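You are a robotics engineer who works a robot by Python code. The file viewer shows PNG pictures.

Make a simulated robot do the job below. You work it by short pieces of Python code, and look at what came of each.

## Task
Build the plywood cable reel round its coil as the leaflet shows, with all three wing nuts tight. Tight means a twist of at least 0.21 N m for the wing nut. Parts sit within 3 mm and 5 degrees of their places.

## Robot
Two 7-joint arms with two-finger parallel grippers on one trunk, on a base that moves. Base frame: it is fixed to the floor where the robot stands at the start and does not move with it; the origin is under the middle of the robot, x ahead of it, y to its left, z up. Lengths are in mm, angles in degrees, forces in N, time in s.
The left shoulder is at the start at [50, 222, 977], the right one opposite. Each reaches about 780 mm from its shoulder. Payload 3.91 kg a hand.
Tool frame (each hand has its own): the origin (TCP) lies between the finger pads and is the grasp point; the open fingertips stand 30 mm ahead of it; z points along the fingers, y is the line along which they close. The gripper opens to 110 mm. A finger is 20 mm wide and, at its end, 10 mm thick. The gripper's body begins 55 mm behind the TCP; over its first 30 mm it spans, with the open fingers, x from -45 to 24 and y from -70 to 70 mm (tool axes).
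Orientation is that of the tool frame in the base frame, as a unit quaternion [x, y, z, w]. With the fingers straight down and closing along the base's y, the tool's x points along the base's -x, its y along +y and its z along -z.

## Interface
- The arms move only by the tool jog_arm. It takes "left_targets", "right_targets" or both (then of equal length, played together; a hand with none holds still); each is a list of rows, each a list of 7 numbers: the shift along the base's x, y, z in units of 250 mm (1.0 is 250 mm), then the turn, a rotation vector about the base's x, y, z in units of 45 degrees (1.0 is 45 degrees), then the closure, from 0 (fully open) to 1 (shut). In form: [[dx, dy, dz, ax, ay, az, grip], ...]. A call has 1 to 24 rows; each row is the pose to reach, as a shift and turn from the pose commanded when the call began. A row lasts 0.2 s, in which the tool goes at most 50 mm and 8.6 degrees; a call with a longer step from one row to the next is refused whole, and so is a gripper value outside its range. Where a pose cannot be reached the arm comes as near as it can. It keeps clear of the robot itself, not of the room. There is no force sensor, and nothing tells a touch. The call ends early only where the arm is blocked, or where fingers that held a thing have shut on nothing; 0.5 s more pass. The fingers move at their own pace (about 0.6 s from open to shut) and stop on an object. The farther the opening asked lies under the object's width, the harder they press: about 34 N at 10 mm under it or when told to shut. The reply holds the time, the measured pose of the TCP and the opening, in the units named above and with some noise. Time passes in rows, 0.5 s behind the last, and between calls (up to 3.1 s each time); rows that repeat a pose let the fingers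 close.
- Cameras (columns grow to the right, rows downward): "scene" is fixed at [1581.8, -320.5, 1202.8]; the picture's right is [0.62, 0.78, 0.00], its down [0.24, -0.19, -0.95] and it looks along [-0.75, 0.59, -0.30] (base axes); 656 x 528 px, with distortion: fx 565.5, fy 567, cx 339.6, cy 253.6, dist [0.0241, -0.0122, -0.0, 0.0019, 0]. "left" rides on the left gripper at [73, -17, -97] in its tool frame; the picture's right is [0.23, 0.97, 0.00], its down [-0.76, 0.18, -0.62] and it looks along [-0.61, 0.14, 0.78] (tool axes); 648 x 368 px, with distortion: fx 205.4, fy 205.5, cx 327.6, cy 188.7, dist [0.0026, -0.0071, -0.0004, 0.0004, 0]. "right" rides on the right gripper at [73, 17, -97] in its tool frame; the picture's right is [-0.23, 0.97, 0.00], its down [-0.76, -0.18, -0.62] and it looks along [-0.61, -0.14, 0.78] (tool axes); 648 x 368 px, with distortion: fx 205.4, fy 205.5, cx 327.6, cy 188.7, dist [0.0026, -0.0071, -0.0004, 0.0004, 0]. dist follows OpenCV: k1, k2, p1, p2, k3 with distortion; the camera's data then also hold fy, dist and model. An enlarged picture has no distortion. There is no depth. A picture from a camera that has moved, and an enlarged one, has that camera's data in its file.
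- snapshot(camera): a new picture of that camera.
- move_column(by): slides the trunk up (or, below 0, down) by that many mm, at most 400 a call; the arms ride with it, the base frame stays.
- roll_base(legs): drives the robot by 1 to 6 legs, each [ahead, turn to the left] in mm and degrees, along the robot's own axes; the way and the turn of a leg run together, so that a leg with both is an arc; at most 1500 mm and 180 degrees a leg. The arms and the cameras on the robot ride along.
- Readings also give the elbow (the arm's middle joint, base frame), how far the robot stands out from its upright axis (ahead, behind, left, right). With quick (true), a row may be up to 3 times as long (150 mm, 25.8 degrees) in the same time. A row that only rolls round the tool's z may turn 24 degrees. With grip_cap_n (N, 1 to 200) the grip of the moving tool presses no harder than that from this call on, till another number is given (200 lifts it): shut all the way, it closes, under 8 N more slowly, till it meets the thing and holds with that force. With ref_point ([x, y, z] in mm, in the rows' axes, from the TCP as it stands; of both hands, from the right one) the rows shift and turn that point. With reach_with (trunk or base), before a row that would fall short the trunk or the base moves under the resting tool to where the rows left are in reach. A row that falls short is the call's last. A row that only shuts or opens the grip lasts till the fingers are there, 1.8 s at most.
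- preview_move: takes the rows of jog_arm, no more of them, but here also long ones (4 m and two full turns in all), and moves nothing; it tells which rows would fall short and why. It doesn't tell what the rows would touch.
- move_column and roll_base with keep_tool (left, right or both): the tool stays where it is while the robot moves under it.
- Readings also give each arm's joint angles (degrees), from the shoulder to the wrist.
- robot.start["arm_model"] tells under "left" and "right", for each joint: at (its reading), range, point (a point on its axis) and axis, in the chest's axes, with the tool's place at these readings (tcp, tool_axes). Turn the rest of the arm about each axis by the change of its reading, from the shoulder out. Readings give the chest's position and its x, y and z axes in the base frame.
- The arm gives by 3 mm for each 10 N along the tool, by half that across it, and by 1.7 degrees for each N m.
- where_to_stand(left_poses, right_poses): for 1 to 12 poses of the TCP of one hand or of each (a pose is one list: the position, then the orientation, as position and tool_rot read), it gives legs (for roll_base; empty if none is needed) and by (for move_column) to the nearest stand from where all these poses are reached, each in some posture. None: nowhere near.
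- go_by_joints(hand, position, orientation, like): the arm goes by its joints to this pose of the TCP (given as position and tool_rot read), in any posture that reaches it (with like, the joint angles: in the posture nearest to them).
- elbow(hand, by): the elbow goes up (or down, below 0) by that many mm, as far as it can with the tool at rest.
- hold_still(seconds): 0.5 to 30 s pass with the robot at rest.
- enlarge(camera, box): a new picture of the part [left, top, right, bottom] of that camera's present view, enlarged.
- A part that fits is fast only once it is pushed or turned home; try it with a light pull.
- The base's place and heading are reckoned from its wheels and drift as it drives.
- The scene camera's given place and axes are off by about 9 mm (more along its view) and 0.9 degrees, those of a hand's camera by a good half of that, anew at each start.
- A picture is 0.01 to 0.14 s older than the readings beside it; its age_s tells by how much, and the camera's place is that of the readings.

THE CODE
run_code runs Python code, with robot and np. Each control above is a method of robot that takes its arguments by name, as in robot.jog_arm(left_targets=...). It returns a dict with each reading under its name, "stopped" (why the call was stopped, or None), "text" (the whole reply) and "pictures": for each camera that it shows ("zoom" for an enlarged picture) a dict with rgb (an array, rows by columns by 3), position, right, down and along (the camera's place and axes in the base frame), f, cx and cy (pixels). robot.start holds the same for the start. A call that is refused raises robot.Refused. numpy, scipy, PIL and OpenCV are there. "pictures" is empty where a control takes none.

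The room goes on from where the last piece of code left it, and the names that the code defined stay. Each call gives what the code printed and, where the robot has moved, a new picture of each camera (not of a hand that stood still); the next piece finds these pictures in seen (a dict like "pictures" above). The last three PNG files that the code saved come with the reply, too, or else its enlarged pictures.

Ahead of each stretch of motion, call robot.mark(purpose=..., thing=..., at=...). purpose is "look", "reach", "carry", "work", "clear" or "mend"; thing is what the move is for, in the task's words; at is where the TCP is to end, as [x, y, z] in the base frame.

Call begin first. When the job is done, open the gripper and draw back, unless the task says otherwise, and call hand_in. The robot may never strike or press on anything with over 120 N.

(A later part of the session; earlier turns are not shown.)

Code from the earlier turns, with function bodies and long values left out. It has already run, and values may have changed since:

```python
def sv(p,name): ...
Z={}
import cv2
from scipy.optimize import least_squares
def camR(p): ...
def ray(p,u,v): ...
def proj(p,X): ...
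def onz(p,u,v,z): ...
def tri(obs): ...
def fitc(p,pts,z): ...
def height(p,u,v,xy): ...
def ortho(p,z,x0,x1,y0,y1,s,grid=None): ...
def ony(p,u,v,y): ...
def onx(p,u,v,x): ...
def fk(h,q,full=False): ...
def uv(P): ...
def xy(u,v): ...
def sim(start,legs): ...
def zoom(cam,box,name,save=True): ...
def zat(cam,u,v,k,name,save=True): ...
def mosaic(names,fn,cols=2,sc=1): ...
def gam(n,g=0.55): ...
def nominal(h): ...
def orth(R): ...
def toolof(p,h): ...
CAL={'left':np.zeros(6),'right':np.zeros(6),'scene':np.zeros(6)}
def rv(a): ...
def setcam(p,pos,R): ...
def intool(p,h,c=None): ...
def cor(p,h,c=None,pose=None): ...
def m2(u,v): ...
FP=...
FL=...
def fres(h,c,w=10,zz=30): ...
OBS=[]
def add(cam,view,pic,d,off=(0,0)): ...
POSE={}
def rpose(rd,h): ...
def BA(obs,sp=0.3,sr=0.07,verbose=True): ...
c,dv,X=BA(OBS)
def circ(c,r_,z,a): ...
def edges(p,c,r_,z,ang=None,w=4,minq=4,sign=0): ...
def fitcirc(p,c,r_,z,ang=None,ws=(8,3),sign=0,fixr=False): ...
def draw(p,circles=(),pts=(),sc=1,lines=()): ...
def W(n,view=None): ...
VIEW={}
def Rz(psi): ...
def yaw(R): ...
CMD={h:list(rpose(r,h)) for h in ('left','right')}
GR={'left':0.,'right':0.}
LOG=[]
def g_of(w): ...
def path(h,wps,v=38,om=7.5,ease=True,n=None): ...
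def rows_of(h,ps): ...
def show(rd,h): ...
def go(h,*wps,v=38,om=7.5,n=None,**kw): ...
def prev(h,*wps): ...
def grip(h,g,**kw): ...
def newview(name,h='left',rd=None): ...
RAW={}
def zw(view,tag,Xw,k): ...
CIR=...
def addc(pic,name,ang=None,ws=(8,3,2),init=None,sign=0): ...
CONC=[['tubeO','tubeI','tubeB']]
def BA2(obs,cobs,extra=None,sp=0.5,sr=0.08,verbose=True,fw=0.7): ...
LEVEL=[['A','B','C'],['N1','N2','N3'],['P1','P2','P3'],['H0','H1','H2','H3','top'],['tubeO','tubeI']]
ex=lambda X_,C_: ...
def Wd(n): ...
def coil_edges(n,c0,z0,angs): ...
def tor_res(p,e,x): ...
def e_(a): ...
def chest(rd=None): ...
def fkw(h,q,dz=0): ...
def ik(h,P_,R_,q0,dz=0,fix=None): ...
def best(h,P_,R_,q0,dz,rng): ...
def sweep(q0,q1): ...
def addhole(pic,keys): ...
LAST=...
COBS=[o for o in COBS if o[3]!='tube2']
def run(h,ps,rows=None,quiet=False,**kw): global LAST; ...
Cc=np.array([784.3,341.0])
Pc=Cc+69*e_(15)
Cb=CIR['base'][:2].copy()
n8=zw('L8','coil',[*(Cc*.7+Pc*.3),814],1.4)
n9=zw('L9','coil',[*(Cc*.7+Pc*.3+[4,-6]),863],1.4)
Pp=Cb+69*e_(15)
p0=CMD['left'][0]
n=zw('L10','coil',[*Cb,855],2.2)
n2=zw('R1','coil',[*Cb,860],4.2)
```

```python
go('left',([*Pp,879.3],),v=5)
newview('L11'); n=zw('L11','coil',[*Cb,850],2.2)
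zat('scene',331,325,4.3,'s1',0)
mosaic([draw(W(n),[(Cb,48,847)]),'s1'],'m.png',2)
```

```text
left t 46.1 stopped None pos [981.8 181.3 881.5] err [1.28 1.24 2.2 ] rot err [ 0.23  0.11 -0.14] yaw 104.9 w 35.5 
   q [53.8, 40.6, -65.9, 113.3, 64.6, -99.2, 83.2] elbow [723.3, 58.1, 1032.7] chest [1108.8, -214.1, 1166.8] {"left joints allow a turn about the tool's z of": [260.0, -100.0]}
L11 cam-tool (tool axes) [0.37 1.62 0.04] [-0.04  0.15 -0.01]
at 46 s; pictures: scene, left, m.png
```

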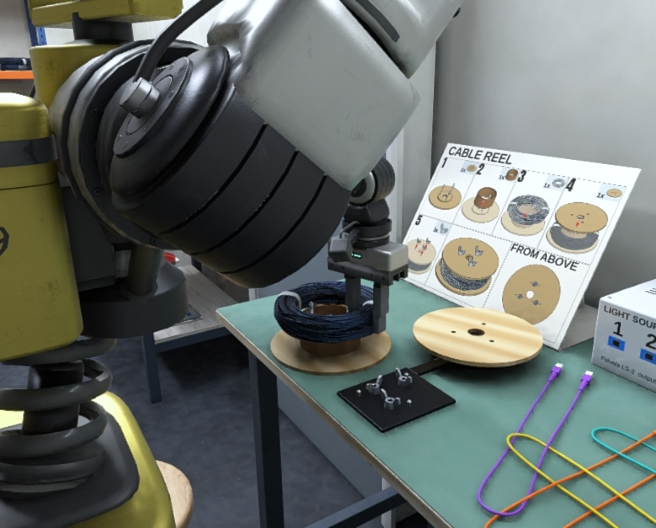

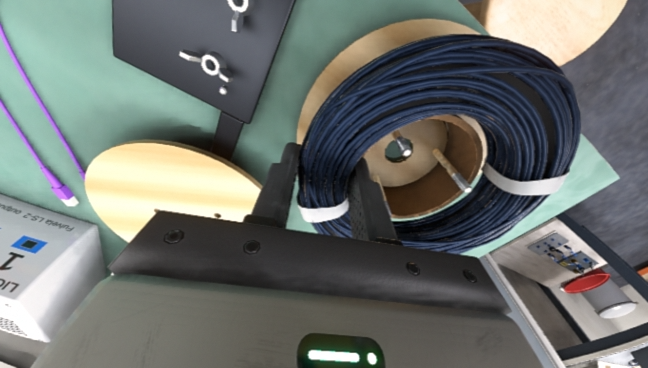

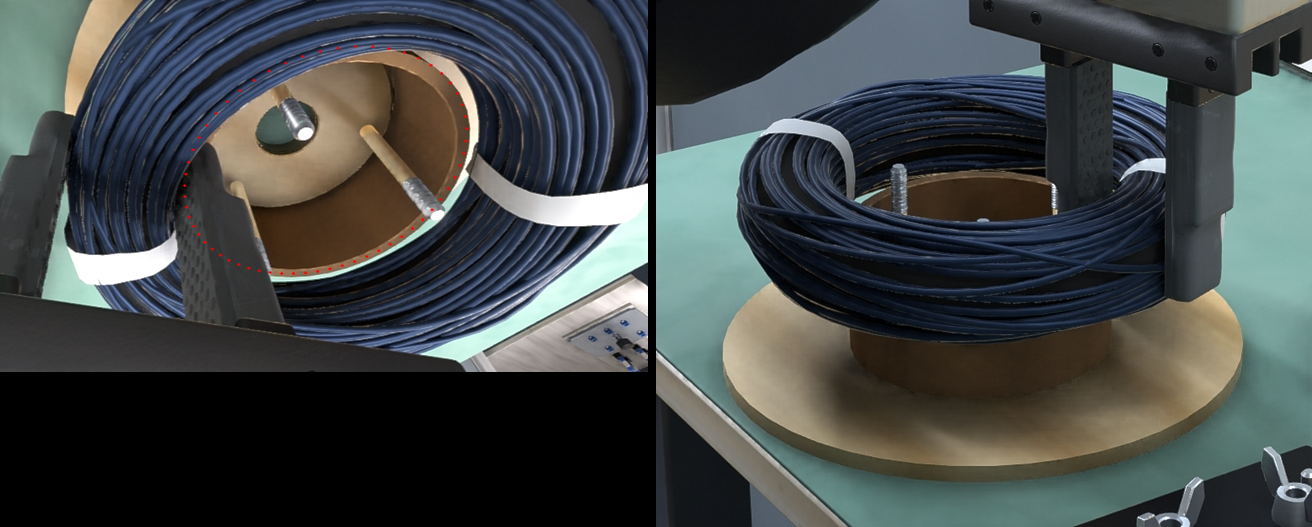

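```python
def locate(view,obs,cobs=(),sr=0.1):
    P0,R0=POSE[view]; h='left' if view[0]=='L' else 'right'
    def f(x):
        pose=(P0+x[:3],rv(x[3:])@R0); out=[]
        for pic,k,u,v in obs: out.append((proj(cor(Z[pic],h,pose=pose),X[k] if isinstance(k,str) else k)[0]-(u,v))/0.7)
        return np.concatenate(out+[x[:3]/3,x[3:]/sr])
    s=least_squares(f,np.zeros(6)); return s.x,s.fun
print(locate('L10',[('L10coil','B',303,122),('L10coil','A',430,202)]))
print(locate('L11',[('L11coil','B',305,133),('L11coil','A',437,214)]))
for h,c_,_,rd_ in LOG[-6:]: 
    c0,Rc=chest(rd_); P_,R_=fk(h,rd_[h+'_joint angles']); print('fk-cmd',c0+Rc@P_-c_,'read-cmd',rd_[h+'_position']-c_)
for v in ('L7','L8','L9','L10','L11'): print(v,'cam-cmd',RAW[v][2]-RAW[v][4])
ns=[zw('L11','n3',X['N3'],5),zw('L11','tip',POSE['L11'][0]+POSE['L11'][1]@[5,25,30],6),zw('L11','far',[*(Cb+48*e_(195)),847],6)]
zat('scene',355,305,6,'s2',0)
P_,R_=POSE['L11']
mosaic([draw(W(ns[0]),[],[X['N3'],X['P3']]),gam(ns[1]),gam(ns[2]),draw(W('s2'),[(Cb,48,847)],[P_+R_@[x,-17.75-y,30] for x in (-10,10) for y in (0,10)])],'m.png',2)
```

```text
(array([ 0.47,  0.46, -0.34,  0.  , -0.  ,  0.  ]), array([-0.03,  0.04,  0.01, -0.05,  0.16,  0.15, -0.11,  0.  , -0.01,  0.02]))
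(array([-0.48, -0.52, -1.46,  0.  , -0.  , -0.01]), array([ 0.13, -0.03, -0.13,  0.01, -0.16, -0.17, -0.49,  0.01, -0.04, -0.05]))
fk-cmd [ 1.08  0.79 -0.06] read-cmd [1.6 0.3 0.2]
fk-cmd [0.36 0.36 1.  ] read-cmd [ 0.05  0.54 -1.3 ]
fk-cmd [0.36 0.46 1.  ] read-cmd [-0.15  0.54 -1.4 ]
fk-cmd [-0.21  0.66  0.14] read-cmd [-0.15  0.74 -1.1 ]
fk-cmd [ 0.17  0.04 -1.06] read-cmd [ 0.48  0.84 -1.2 ]
fk-cmd [ 0.1  -0.79  0.63] read-cmd [1.28 1.24 2.2 ]
L7 cam-cmd [-1.12  0.41  0.91]
L8 cam-cmd [-1.34  0.39  0.74]
L9 cam-cmd [-2.25  1.16  0.46]
L10 cam-cmd [ 0.21  1.39 -1.1 ]
L11 cam-cmd [-0.19  0.46  2.16]
at 46 s; pictures: m.png
```

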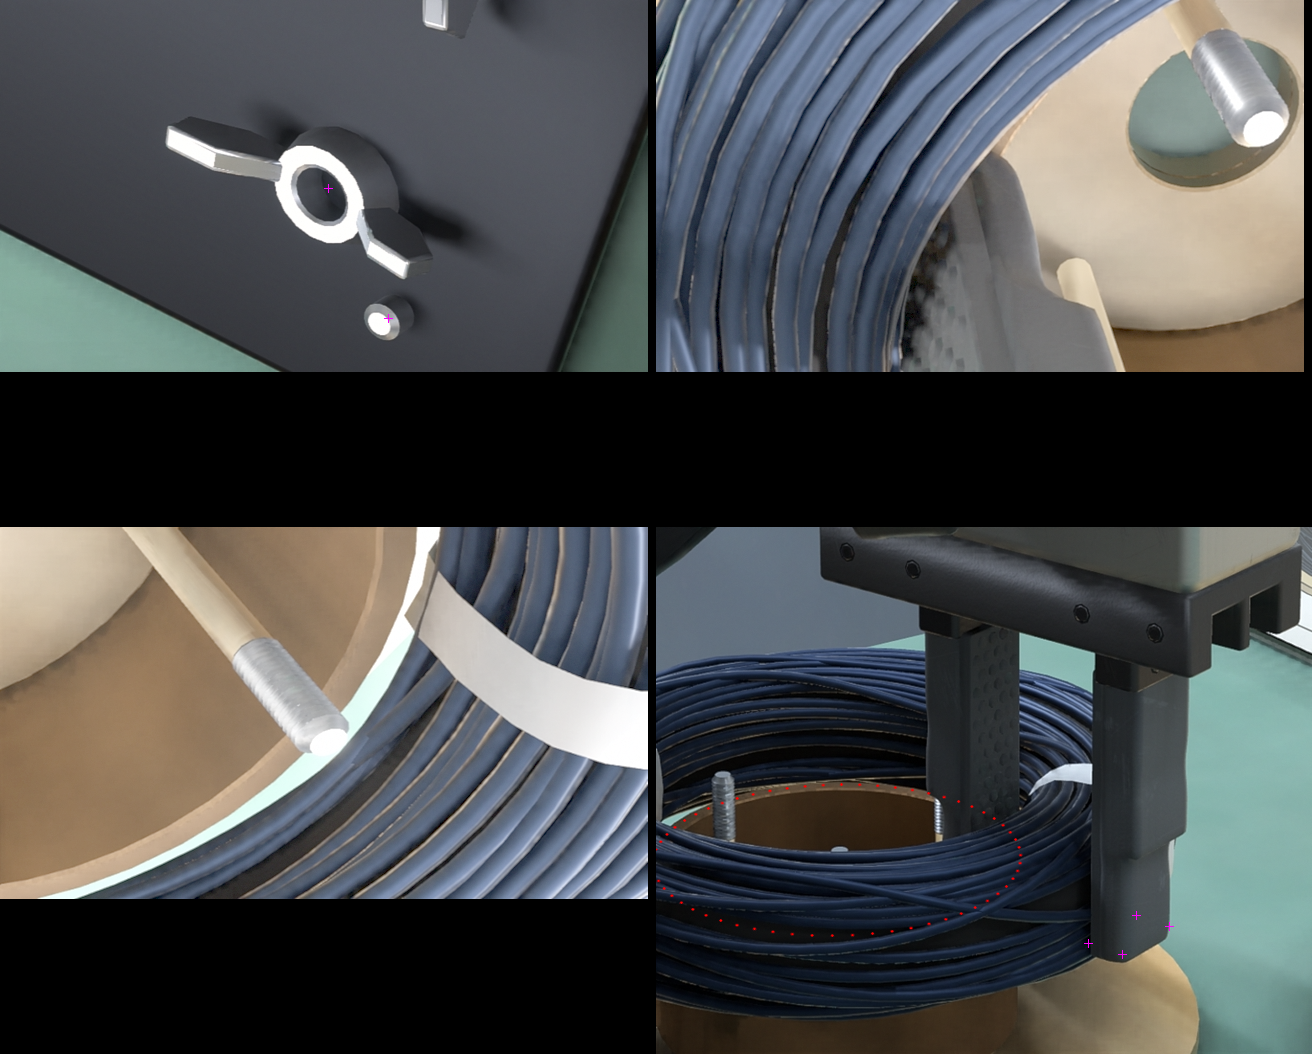

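```python
robot.mark(purpose='clear',thing='coil',at=[981,180,905])
grip('left',g_of(50))
newview('L12'); n=zw('L12','coil',[*Cb,835],1.9)
zat('scene',331,330,4.3,'s1',0)
mosaic([draw(W(n),[(Cb,48,847)]),draw(W('s1'),[(Cb,95,802.7)])],'m.png',2)
```

```text
left t 46.7 stopped None pos [982.2 181.4 881.6] err [1.68 1.34 2.3 ] rot err [ 0.23  0.11 -0.14] yaw 104.9 w 50.4 
   q [53.8, 40.5, -65.9, 113.3, 64.6, -99.2, 83.2] elbow [723.3, 58.1, 1032.7] chest [1108.9, -214.0, 1166.8] {"left joints allow a turn about the tool's z of": [260.0, -100.0]}
L12 cam-tool (tool axes) [0.32 1.59 0.  ] [-0.04  0.12  0.  ]
at 47 s; pictures: scene, left, m.png
```

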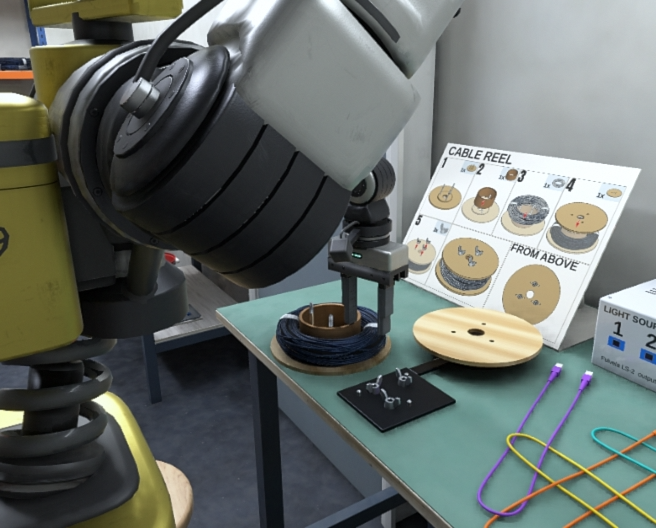

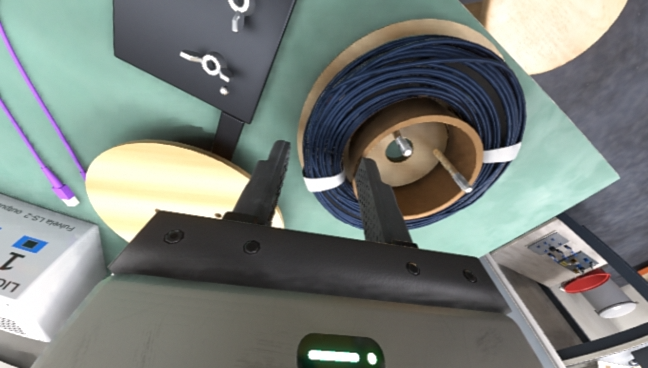

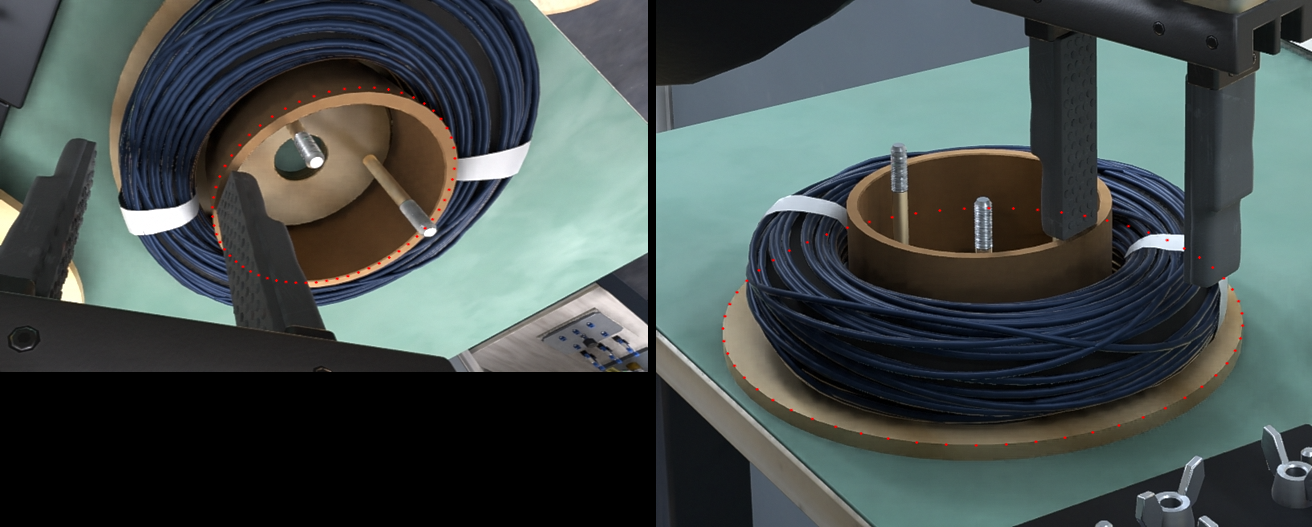

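```python
Cf=X['H0'][:2].copy(); psf=77.2; Pf=Cf+51.45*e_(psf+90); print(Pf)
p0=CMD['left'][0]
wp=[([p0[0],p0[1]+3,900],None,g_of(52)),([p0[0]+12,p0[1]+55,908],Rz(96),g_of(70)),([Pf[0]-2,Pf[1]-9,893],Rz(psf),g_of(93.6)),([*Pf,869],)]
prev('left',*wp)
robot.mark(purpose='reach',thing='top flange',at=[float(Pf[0]),float(Pf[1]),855])
go('left',*wp,v=24)
newview('L13'); n=zw('L13','H',X['H0'],3.3); n2=zw('L13','top',[*Pf,830],1.4)
zat('scene',460,325,5,'s1',0)
P_,R_=POSE['L13']; w=LAST['left_width']
def tips(P_,R_,w,dz=0): return [[P_+R_@[x,s*(w/2+y),30+dz] for x,y in ((-10,0),(10,0),(10,10),(-10,10),(-10,0))] for s in (-1,1)]
mosaic([draw(W(n),[(Cf,12.85,830.6)],[X[k] for k in ('H1','H2','H3')],lines=tips(P_,R_,w)+tips(P_,R_,w,P_[2]-860.6)),n2,draw(W('s1'),[],lines=tips(P_,R_,w))],'m.png',2)
```

```text
[1014.53  338.07]
7 every row is in reach
left t 49.2 stopped None pos [1015.9  339.3  868.9] err [ 1.37  1.23 -0.1 ] rot err [-0.23  0.11 -0.11] yaw 77.1 w 92.1 
   q [66.5, 19.0, -68.7, 64.5, 64.6, -91.8, 31.5] elbow [826.3, 121.5, 1058.3] chest [1108.8, -213.9, 1166.7] {"left joints allow a turn about the tool's z of": [200.0, -180.0]}
L13 cam-tool (tool axes) [ 1.07  1.3  -0.1 ] [0.08 0.05 0.09]
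at 49 s; pictures: scene, left, m.png
```

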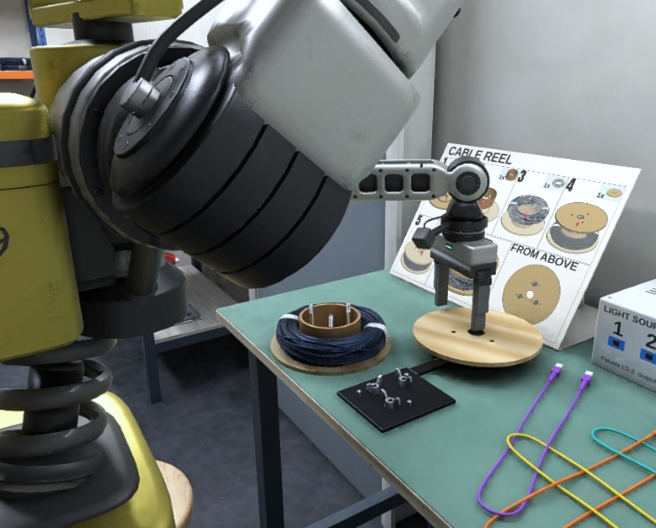

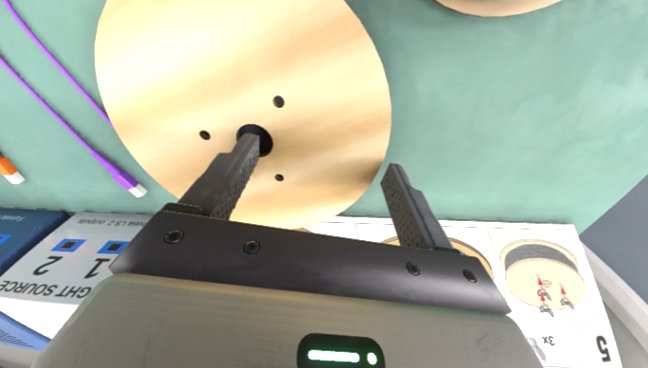

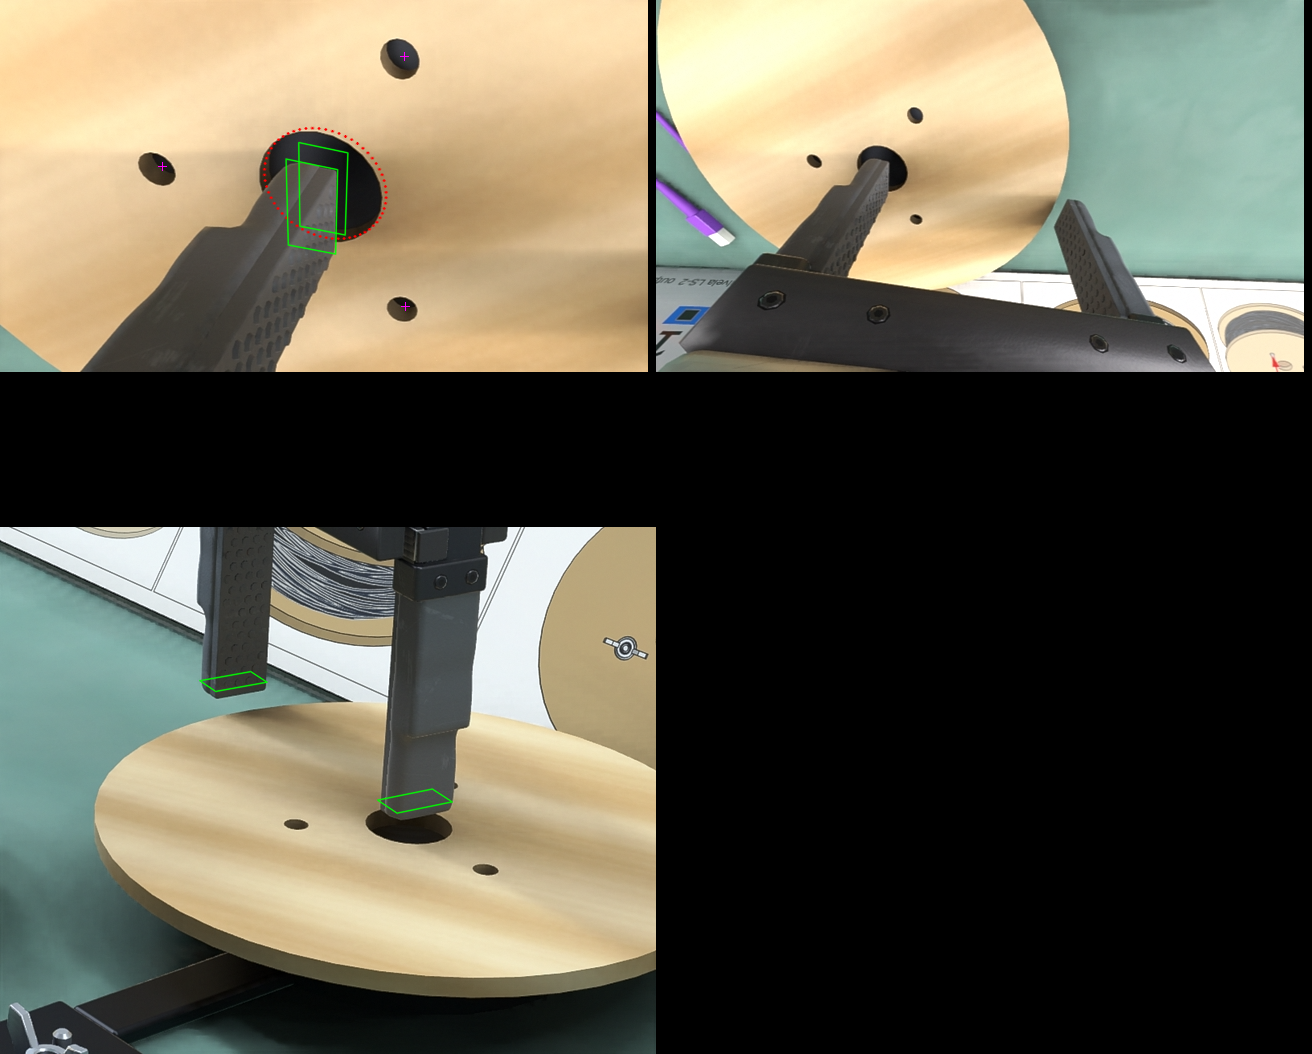

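```python
def addhole(pic,keys,XX=None,store=True):
    p=W(pic); XX=XX or X; out=[]
    for k in keys:
        g=np.asarray(p['rgb']).astype(float).mean(2); u,v=proj(p,XX[k])[0]
        n,lab,st,cen=cv2.connectedComponentsWithStats((g<125).astype(np.uint8)); i=1+np.argmin(np.linalg.norm(cen[1:]-[u,v],axis=1)+1e3*(st[1:,4]<40))
        c0=onz(p,*cen[i],XX[k][2]); c2,r2,n,m=fitcirc(p,c0,3.6,XX[k][2],ws=(4,2.5),sign=1)
        uv_=tuple(proj(p,[*c2,XX[k][2]])[0]); out.append((pic,k,*uv_)); print(pic,k,c2,r2,n,m)
        if store: add('left',VIEW[pic],pic,{k:uv_})
    return out
o13=addhole('L13H',['H1','H2','H3']); addc('L13top','top',np.r_[np.arange(160,225,3),np.arange(-70,20,3)],ws=(6,3,2))
print(locate('L13',o13))
a=zw('L13','fa',P_+R_@[0,-46,25],6); b=zw('L13','fb',P_+R_@[0,46,25],6)
zat('scene',460,318,6,'s13',0)
mosaic([gam(a),gam(b)],'m.png',1,2); mosaic([gam('s13',0.7)[130:400,130:500]],'m2.png',1,3)
```

```text
L13H H1 [1044.83  300.41] 3.7 72 0.02
L13H H2 [1052.99  359.32] 3.68 72 0.0
L13H H3 [1099.83  322.79] 3.68 72 0.02
L13top top [1065.8  327.4] 95.62 39 0.05
(array([-0.79, -0.32, -0.91,  0.01,  0.  ,  0.  ]), array([ 0.04, -0.32, -0.37,  0.22,  0.29,  0.16, -0.26, -0.11, -0.3 ,  0.1 ,  0.04,  0.02]))
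at 49 s; pictures: m.png, m2.png
```

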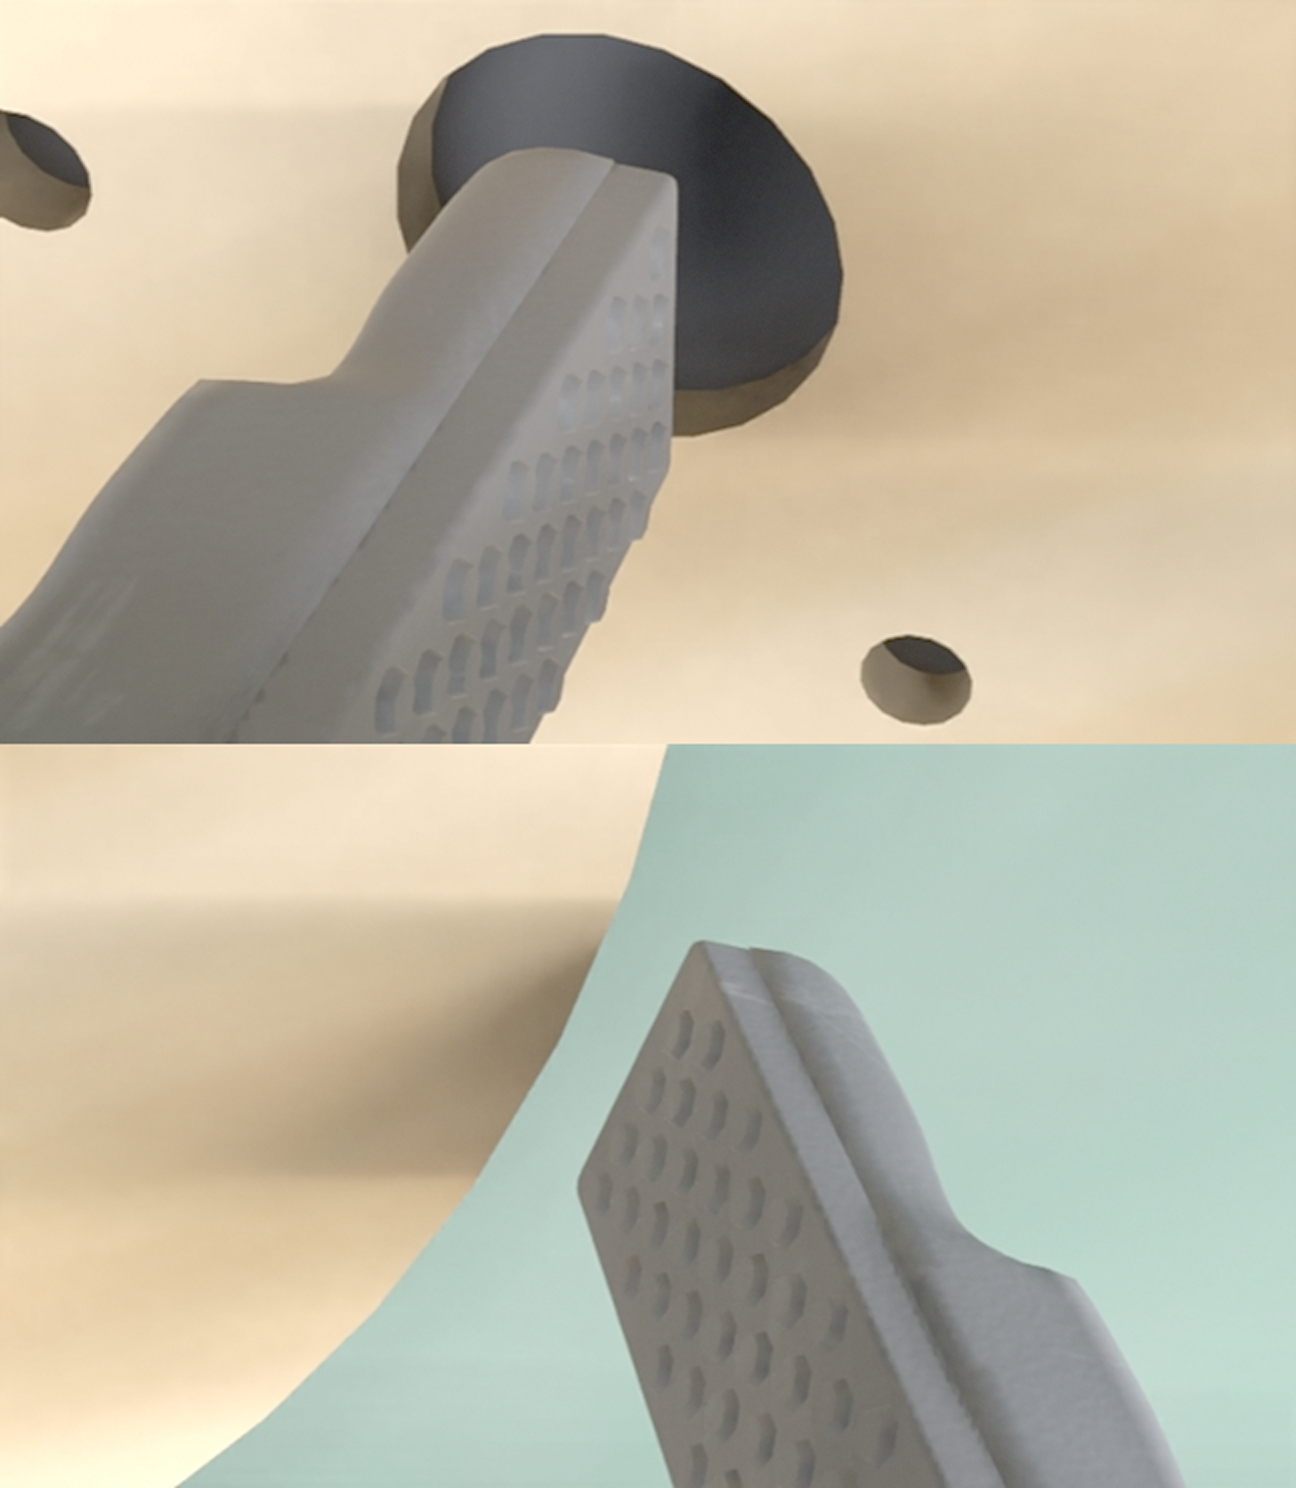

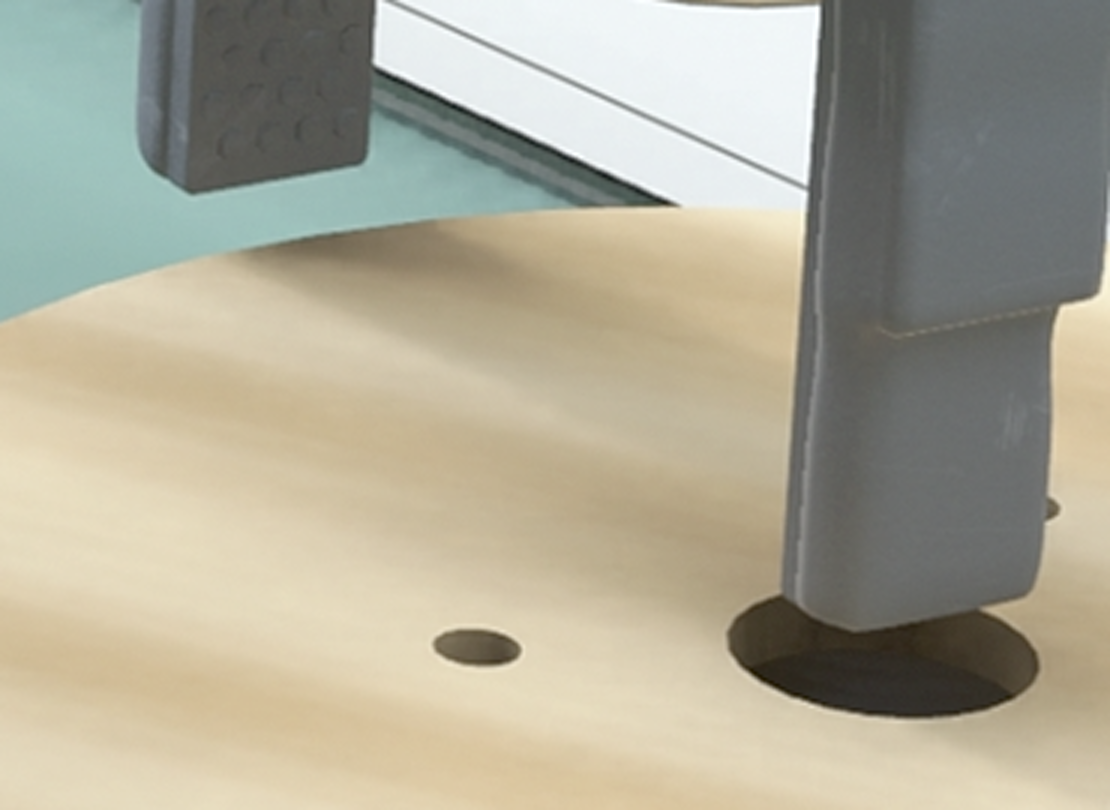

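```python
d,_=locate('L13',o13); Pq=POSE['L13'][0]+d[:3]; Rq=rv(d[3:])@POSE['L13'][1]
m3=lambda u,v:((u+.5)/3-.5+130,(v+.5)/3-.5+130)
ps_=W('s13'); print('scene check',proj(ps_,X['H1'])[0]-m3(477,647),proj(ps_,X['H0'])[0]-m3(883,652))
for a,b in (((698,938),(190,195)),((575,1187),(366,162))):
    Y,e=tri([(cor(Z['L13fb'],'left',pose=(Pq,Rq)),*m2(*a)),(ps_,*m3(*b))]); print('corner in tool',Rq.T@(Y-Pq),e)
for n,a in (('L13fa',(679,177)),('L13fa',(671,468)),('L13fb',(698,938)),('L13fb',(575,1187))): print(onz(intool(Z[n],'left'),*m2(*a),30))
print('flange centre in tool',Rq.T@(X['H0']-Pq),'actual-cmd',Pq-CMD['left'][0])
pa=cor(Z['L13fa'],'left',pose=(Pq,Rq))
for t in (5.5,6,6.5,7): print(t,[round(np.linalg.norm(onz(pa,*m2(*q),830.6-t)[:2]-Cf),2) for q in ((700,389),(770,378),(432,130))])
print([round(np.linalg.norm(onz(pa,*m2(*q),830.6)[:2]-Cf),2) for q in ((690,436),(782,404),(397,200),(843,275),(580,34))])
```

```text
scene check [-0.16  0.27] [-0.5  -0.35]
corner in tool [ 7.89 47.61 33.02] [0.23, 0.23]
corner in tool [-11.53  47.56  32.88] [0.05, 0.05]
[  9.66 -46.1   30.  ]
[ -9.3  -46.17  30.  ]
[ 9.68 46.23 30.  ]
[-9.65 46.16 30.  ]
flange centre in tool [  0.76 -51.13  37.33] actual-cmd [ 0.58  0.91 -1.01]
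5.5 [np.float64(12.7), np.float64(13.05), np.float64(12.7)]
6 [np.float64(12.96), np.float64(13.23), np.float64(12.83)]
6.5 [np.float64(13.23), np.float64(13.42), np.float64(12.97)]
7 [np.float64(13.5), np.float64(13.61), np.float64(13.12)]
[np.float64(13.04), np.float64(13.12), np.float64(12.81), np.float64(12.96), np.float64(12.73)]
at 49 s; pictures: none, as the robot has not moved
```

```python
FS=[('L13','s13',(10,1,30),92.33/110,m3(190,195)),('L13','s13',(-10,1,30),92.33/110,m3(366,162))]
GAP=np.array([56.3,9.95])
def fres2(h,c,g):
    out=[]
    for n,px,X_ in FP[h]: out+=list(proj(intool(Z[n],h,c),[X_[0]*g[1]/10,X_[1]/55*g[0],30])[0]-px)
    for n,px,(x,y) in FL[h]:
        a,b=proj(intool(Z[n],h,c),[[x*g[1]/10,y/55*g[0],30],[x*g[1]/10,y/55*g[0],-10]]); d=(b-a)/np.linalg.norm(b-a); e=np.array(px)-a; out.append(d[0]*e[1]-d[1]*e[0])
    return np.array(out)
def BA3(obs,cobs,extra=None,sp=0.7,sr=0.1,verbose=True,fw=0.6):
    pts=sorted({o[3] for o in obs}); cn=sorted({o[3] for o in cobs}); views=sorted({o[1] for o in list(obs)+list(cobs) if o[0]!='scene'})
    X0=[X[k] if k in X else tri([(W(o[2]),o[4],o[5]) for o in obs if o[3]==k])[0] for k in pts]
    x0=np.r_[CAL['left'],CAL['right'],CAL['scene'],np.zeros(6*len(views)),np.ravel(X0),np.ravel([CIR[k] for k in cn]),GAP]; a0=18+6*len(views); a1=a0+3*len(pts)
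    def un(x): return {'left':x[:6],'right':x[6:12],'scene':x[12:18]},{v:x[18+6*i:24+6*i] for i,v in enumerate(views)},dict(zip(pts,x[a0:a1].reshape(-1,3))),dict(zip(cn,x[a1:-2].reshape(-1,4)))
    def f(x):
        c,dv,X_,C_=un(x); out=[]; cache={}; g=x[-2:]
        pose=lambda v:(POSE[v][0]+dv[v][:3],rv(dv[v][3:])@POSE[v][1])
        def cm(cam,v,pic):
            if pic not in cache: cache[pic]=cor(Z[pic],cam,c[cam],None if cam=='scene' else pose(v))
            return cache[pic]
        for cam,v,pic,k,a,b in obs: out.append((proj(cm(cam,v,pic),X_[k])[0]-(a,b))/0.7)
        for cam,v,pic,k,e in cobs:
            p=cm(cam,v,pic); cc=C_[k]; d=np.c_[(e[:,0]-p['cx'])/p['f'],(e[:,1]-p['cy'])/p['f'],np.ones(len(e))]@camR(p).T
            Q=p['position']+d*((cc[2]-p['position'][2])/d[:,2])[:,None]; an=np.degrees(np.arctan2(Q[:,1]-cc[1],Q[:,0]-cc[0]))
            a=proj(p,circ(cc,cc[3],cc[2],an)); t=proj(p,circ(cc,cc[3],cc[2],an+.2))-a; t/=np.linalg.norm(t,axis=1)[:,None]
            out.append(((e-a)[:,0]*t[:,1]-(e-a)[:,1]*t[:,0])/1.5)
        for h in ('left','right'): out+=[fres2(h,c[h],g)/fw,c[h][:3]/4,c[h][3:]/0.4]
        for v,pic,T_,k,px in FS:
            P_,R_=pose(v); out.append((proj(cm('scene','S',pic),P_+R_@[T_[0]*g[1]/10,T_[1]*k*g[0],T_[2]])[0]-px)/0.6)
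        out+=[c['scene'][:3]/30,c['scene'][3:]/[1,1,3],[(g[1]-10)/0.15]]
        for v in views: out+=[dv[v][:3]/sp,dv[v][3:]/sr]
        for G in LEVEL:
            z=np.array([X_[k][2] if k in X_ else C_[k][2] for k in G if k in X_ or k in C_])
            if len(z): out.append((z-z.mean())/0.1)
        for G in CONC:
            z=np.array([X_[k][:2] if k in X_ else C_[k][:2] for k in G if k in X_ or k in C_])
            if len(z): out.append(((z-z.mean(0))/0.1).ravel())
        if extra: out.append(extra(X_,C_))
        return np.concatenate(out)
    s=least_squares(f,x0); c,dv,X_,C_=un(s.x)
    sd=np.sqrt(np.diag(np.linalg.pinv(s.jac.T@s.jac))); cs,_,Xs,Cs=un(sd)
    if verbose:
        for k in c: print(k,c[k],cs[k])
        for k in dv: print(k,dv[k])
        for k in X_: print(k,X_[k],end='; ')
        for k in C_: print(k,C_[k],end='; ')
        e=s.fun[:2*len(obs)]*0.7; print('\ngap',s.x[-2:],sd[-2:],'rms',np.sqrt(np.mean(e**2)).round(2),'max',np.abs(e).max().round(2),obs[np.abs(e).argmax()//2][:4],'cost',round(s.cost,1))
    return c,dv,X_,C_,s.x[-2:]
c,DV,X1,C1,GAP=BA3(OBS,COBS,ex); CAL.update(c); X.update(X1); CIR.update(C1)
Pq=POSE['L13'][0]+DV['L13'][:3]; Rq=rv(DV['L13'][3:])@POSE['L13'][1]
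print('flange centre in tool',Rq.T@(X['H0']-Pq),'actual-cmd',Pq-CMD['left'][0],'half gap',GAP[0]*92.33/110)
```

```text
left [ 4.49  1.56 -3.13 -0.01 -0.24  0.23] [0.3  0.2  0.43 0.05 0.06 0.05]
right [ 7.36 -2.44 -9.   -0.19 -0.23 -0.4 ] [0.36 0.26 0.5  0.07 0.09 0.06]
scene [ 3.   25.72  9.58 -0.69  0.11  2.84] [1.1  1.07 0.92 0.04 0.04 0.06]
L0 [ 0.36 -0.1  -1.04 -0.01 -0.02  0.03]
L1 [-0.22  0.07  0.93 -0.   -0.05  0.03]
L13 [-0.55 -0.32 -0.65 -0.02 -0.02 -0.03]
L3 [ 1.17 -0.9   0.71 -0.01 -0.07 -0.02]
L5 [-0.54  0.56 -0.03 -0.    0.01  0.06]
L6 [-0.07  0.2  -0.72 -0.08  0.08  0.  ]
R0 [-0.15  0.49  0.8   0.02  0.05 -0.14]
A [883.98 145.   866.65]; B [942.62 142.07 866.68]; C [915.66 194.51 866.69]; H0 [1064.82  324.9   833.71]; H1 [1043.96  298.08  833.69]; H2 [1052.15  356.59  833.7 ]; H3 [1098.55  320.32  833.62]; N1 [1068.28  124.43  814.66]; N2 [1107.12  119.03  814.79]; N3 [1077.52  167.73  814.88]; P1 [1063.39  102.48  812.67]; P2 [1120.21  139.59  812.6 ]; P3 [1067.47  182.44  812.55]; base [914.03 160.56 805.78  94.93]; top [1064.84  324.9   833.72   95.03]; tubeB [749.82 157.02 800.69  43.66]; tubeI [749.77 156.95 844.71  43.75]; tubeO [749.86 157.06 844.84  48.01]; 
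gap [56.16  9.89] [0.2  0.04] rms 0.46 max 1.74 ('left', 'L1', 'L1nuts', 'N3') cost 69.4
flange centre in tool [  2.47 -51.39  34.52] actual-cmd [ 0.82  0.9  -0.75] half gap 47.142351153479346
at 49 s; pictures: none, as the robot has not moved
```

```python
Cb=CIR['base'][:2].copy(); Cf=X['H0'][:2].copy()
def tmove(h,d,**kw): return go(h,(CMD[h][0]+CMD[h][1]@np.array(d,float),),**kw)
def flange_in_tool(v):
    newview(v); n=zw(v,'H',X['H0'],3.3); o=addhole(n,['H1','H2','H3'],store=False); d,_=locate(v,o)
    Pq=POSE[v][0]+d[:3]; Rq=rv(d[3:])@POSE[v][1]; print('flange centre in tool',Rq.T@(X['H0']-Pq),'actual-cmd',Pq-CMD['left'][0]); return n
tmove('left',[2.5,0,2.2],n=2)
n=flange_in_tool('L14'); zat('scene',460,325,6,'s1',0); mosaic([n,'s1'],'m.png')
```

```text
left t 49.9 stopped None pos [1013.   336.6  866.4] err [-0.97  0.96 -0.4 ] rot err [-0.16  0.02 -0.11] yaw 77.1 w 92.1 
   q [66.1, 19.5, -68.8, 65.2, 64.5, -91.7, 31.8] elbow [824.7, 121.1, 1054.5] chest [1108.8, -214.0, 1166.7] {"left joints allow a turn about the tool's z of": [200.0, -180.0]}
L14 cam-tool (tool axes) [-0.31  0.95  0.99] [ 0.04 -0.03 -0.11]
L14H H1 [1043.36  297.66] 3.69 72 0.02
L14H H2 [1051.62  356.35] 3.66 72 0.02
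L14H H3 [1098.26  319.89] 3.67 72 0.02
flange centre in tool [  0.52 -52.57  32.12] actual-cmd [-0.27  1.59 -0.99]
at 50 s; pictures: scene, m.png
```

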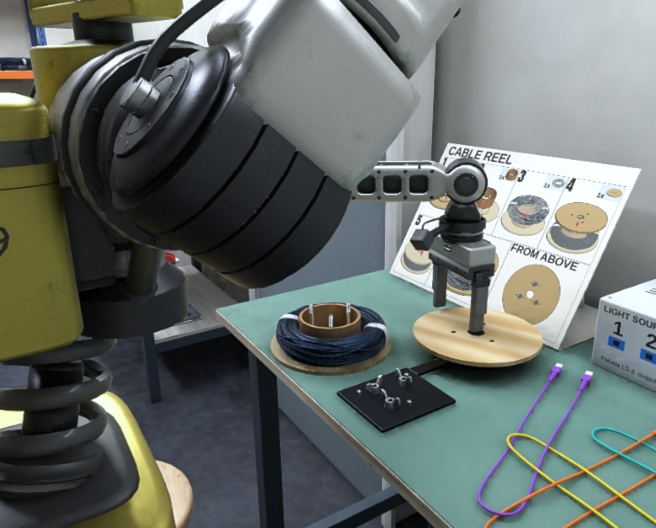

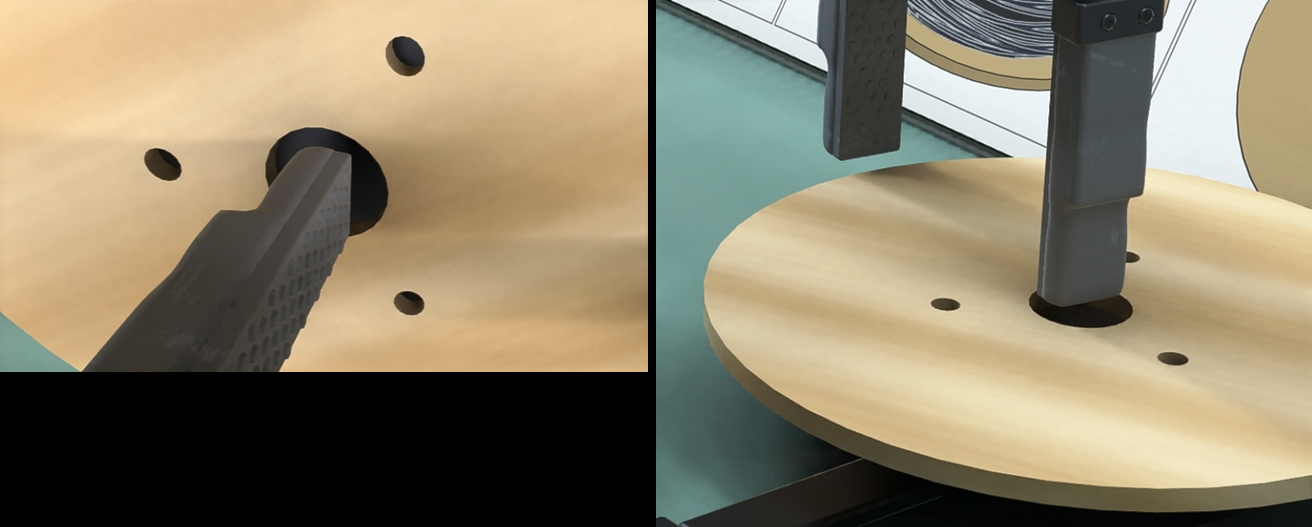

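```python
p0,R0=CMD['left']
go('left',(p0+R0@[0.5,-0.7,1.5],),(p0+R0@[0.5,-0.7,7.9],),n=4)
n=flange_in_tool('L15'); zat('scene',460,325,6,'s1',0); mosaic([n,'s1'],'m.png')
```

```text
left t 51.1 stopped None pos [1014.6  336.9  858.3] err [ 0.05  1.91 -0.6 ] rot err [-0.16  0.02 -0.11] yaw 77.1 w 92.1 
   q [66.3, 19.5, -70.7, 64.7, 65.5, -90.1, 32.1] elbow [824.2, 119.4, 1057.8] chest [1108.8, -213.9, 1166.5] {"left joints allow a turn about the tool's z of": [200.0, -180.0]}
L15 cam-tool (tool axes) [ 0.44  1.27 -0.88] [-0.06  0.02 -0.19]
L15H H1 [1043.78  298.37] 3.67 72 0.02
L15H H2 [1051.98  356.71] 3.64 72 0.02
L15H H3 [1098.36  320.49] 3.65 72 0.02
flange centre in tool [  0.15 -51.46  24.76] actual-cmd [ 0.16  1.6  -0.45]
at 51 s; pictures: scene, left, m.png
```

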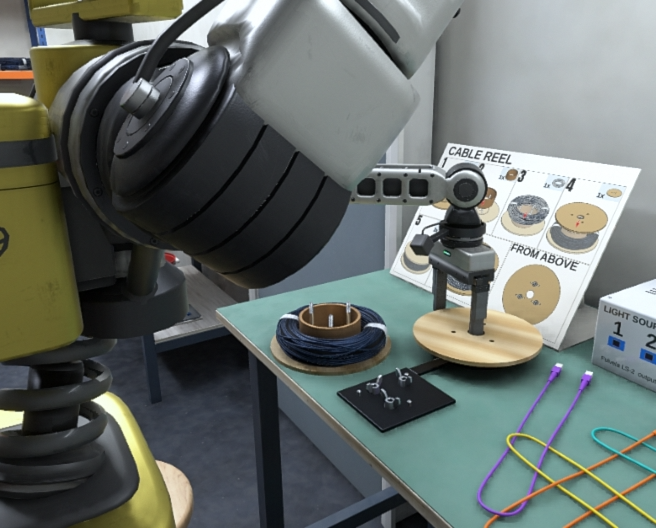

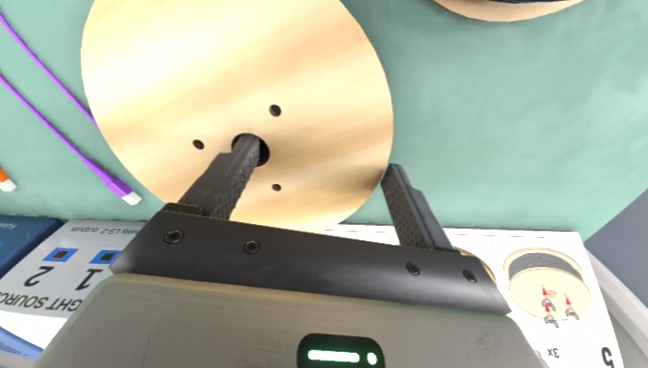

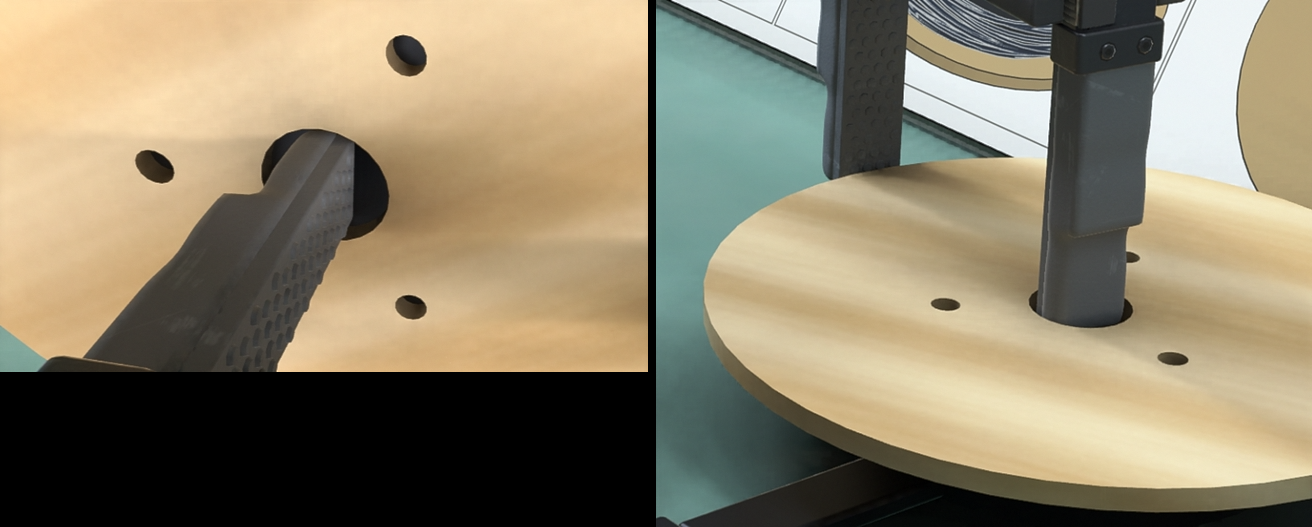

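```python
grip('left',1.0)
robot.mark(purpose='carry',thing='top flange',at=[873,192,882])
tmove('left',[0,0,-30],v=8)
HL={k:X[k]-X['H0'] for k in ('H1','H2','H3')}
RH=np.mean([np.linalg.norm(v[:2]) for v in HL.values()]); print(RH,[np.degrees(np.arctan2(v[1],v[0])).round(2) for v in HL.values()])
AH={'H1':-127.8,'H2':112.2,'H3':-7.8}
FT=np.array([0.15,-51.4,24.76,0,0,0])  # flange pose in the tool: centre of top face, small rotation
def fl_pts(ft):
    R=rv(ft[3:]); B=Rz(77.1).T
    return {k:ft[:3]+R@B@np.r_[HL[k][:2],0] for k in HL},R
def held(v,ang=None):
    global FT
    P_,R_=POSE[v]; hp,_=fl_pts(FT); XX={k:P_+R_@q for k,q in hp.items()}; c0=P_+R_@FT[:3]
    n=zw(v,'H',c0,3.3); n2=zw(v,'top',P_+R_@[8,-35,25],1.3); o=addhole(n,['H1','H2','H3'],XX,store=False)
    y=yaw(R_)-77.1; ang=np.r_[np.arange(178,228,2),np.arange(-65,20,3)]+y
    c2,r2,_,m=fitcirc(W(n2),c0,95,c0[2],ang,ws=(5,2.5)); e=edges(W(n2),c2,r2,c0[2],ang,2)
    p=intool(Z[n2],'left'); d=np.array([ray(p,*q)[1] for q in e])
    def f(ft):
        hp,R=fl_pts(ft); out=[(proj(intool(Z[n],'left'),hp[k])[0]-(u,v_))/0.3 for _,k,u,v_ in o]
        nn=R[:,2]; Q=p['position']+d*(((ft[:3]-p['position'])@nn)/(d@nn))[:,None]; out.append((np.linalg.norm(Q-ft[:3],axis=1)-95.03)/0.4)
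        return np.concatenate(out)
    s=least_squares(f,FT,loss='soft_l1'); FT=s.x; print('flange in tool',FT,'res',s.fun[:6],np.median(np.abs(s.fun[6:])).round(2)); return n,n2
newview('L16'); n,n2=held('L16'); zat('scene',470,315,4,'s1',0); mosaic([n2,'s1'],'m.png')
```

```text
left t 52.1 stopped None pos [1014.7  336.9  858.3] err [ 0.15  1.91 -0.6 ] rot err [-0.09 -0.07 -0.11] yaw 77.1 w 83.5 
   q [66.3, 19.6, -70.6, 64.8, 65.5, -90.0, 32.0] elbow [824.2, 119.4, 1057.8] chest [1108.8, -214.0, 1166.6] {"left joints allow a turn about the tool's z of": [200.0, -180.0]}
left t 53.8 stopped None pos [1014.7  336.1  888.5] err [ 0.15  1.11 -0.4 ] rot err [-0.16  0.02 -0.11] yaw 77.1 w 83.5 
   q [68.5, 20.3, -69.3, 67.4, 66.6, -93.8, 33.3] elbow [818.0, 122.3, 1071.2] chest [1108.8, -213.9, 1166.5] {"left joints allow a turn about the tool's z of": [200.0, -180.0]}
34.04974914171768 [np.float64(-127.89), np.float64(111.8), np.float64(-7.74)]
L16 cam-tool (tool axes) [ 0.14  0.47 -1.46] [-0.   -0.05 -0.02]
L16H H1 [1043.5   297.05] 3.66 72 0.02
L16H H2 [1052.1   355.46] 3.66 72 0.02
L16H H3 [1098.16  318.77] 3.66 72 0.02
flange in tool [  0.75 -51.44  25.04  -0.04  -0.19   0.44] res [ 0.21 -0.34 -1.21 -0.07  0.41  0.55] 0.13
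at 54 s; pictures: scene, left, m.png
```

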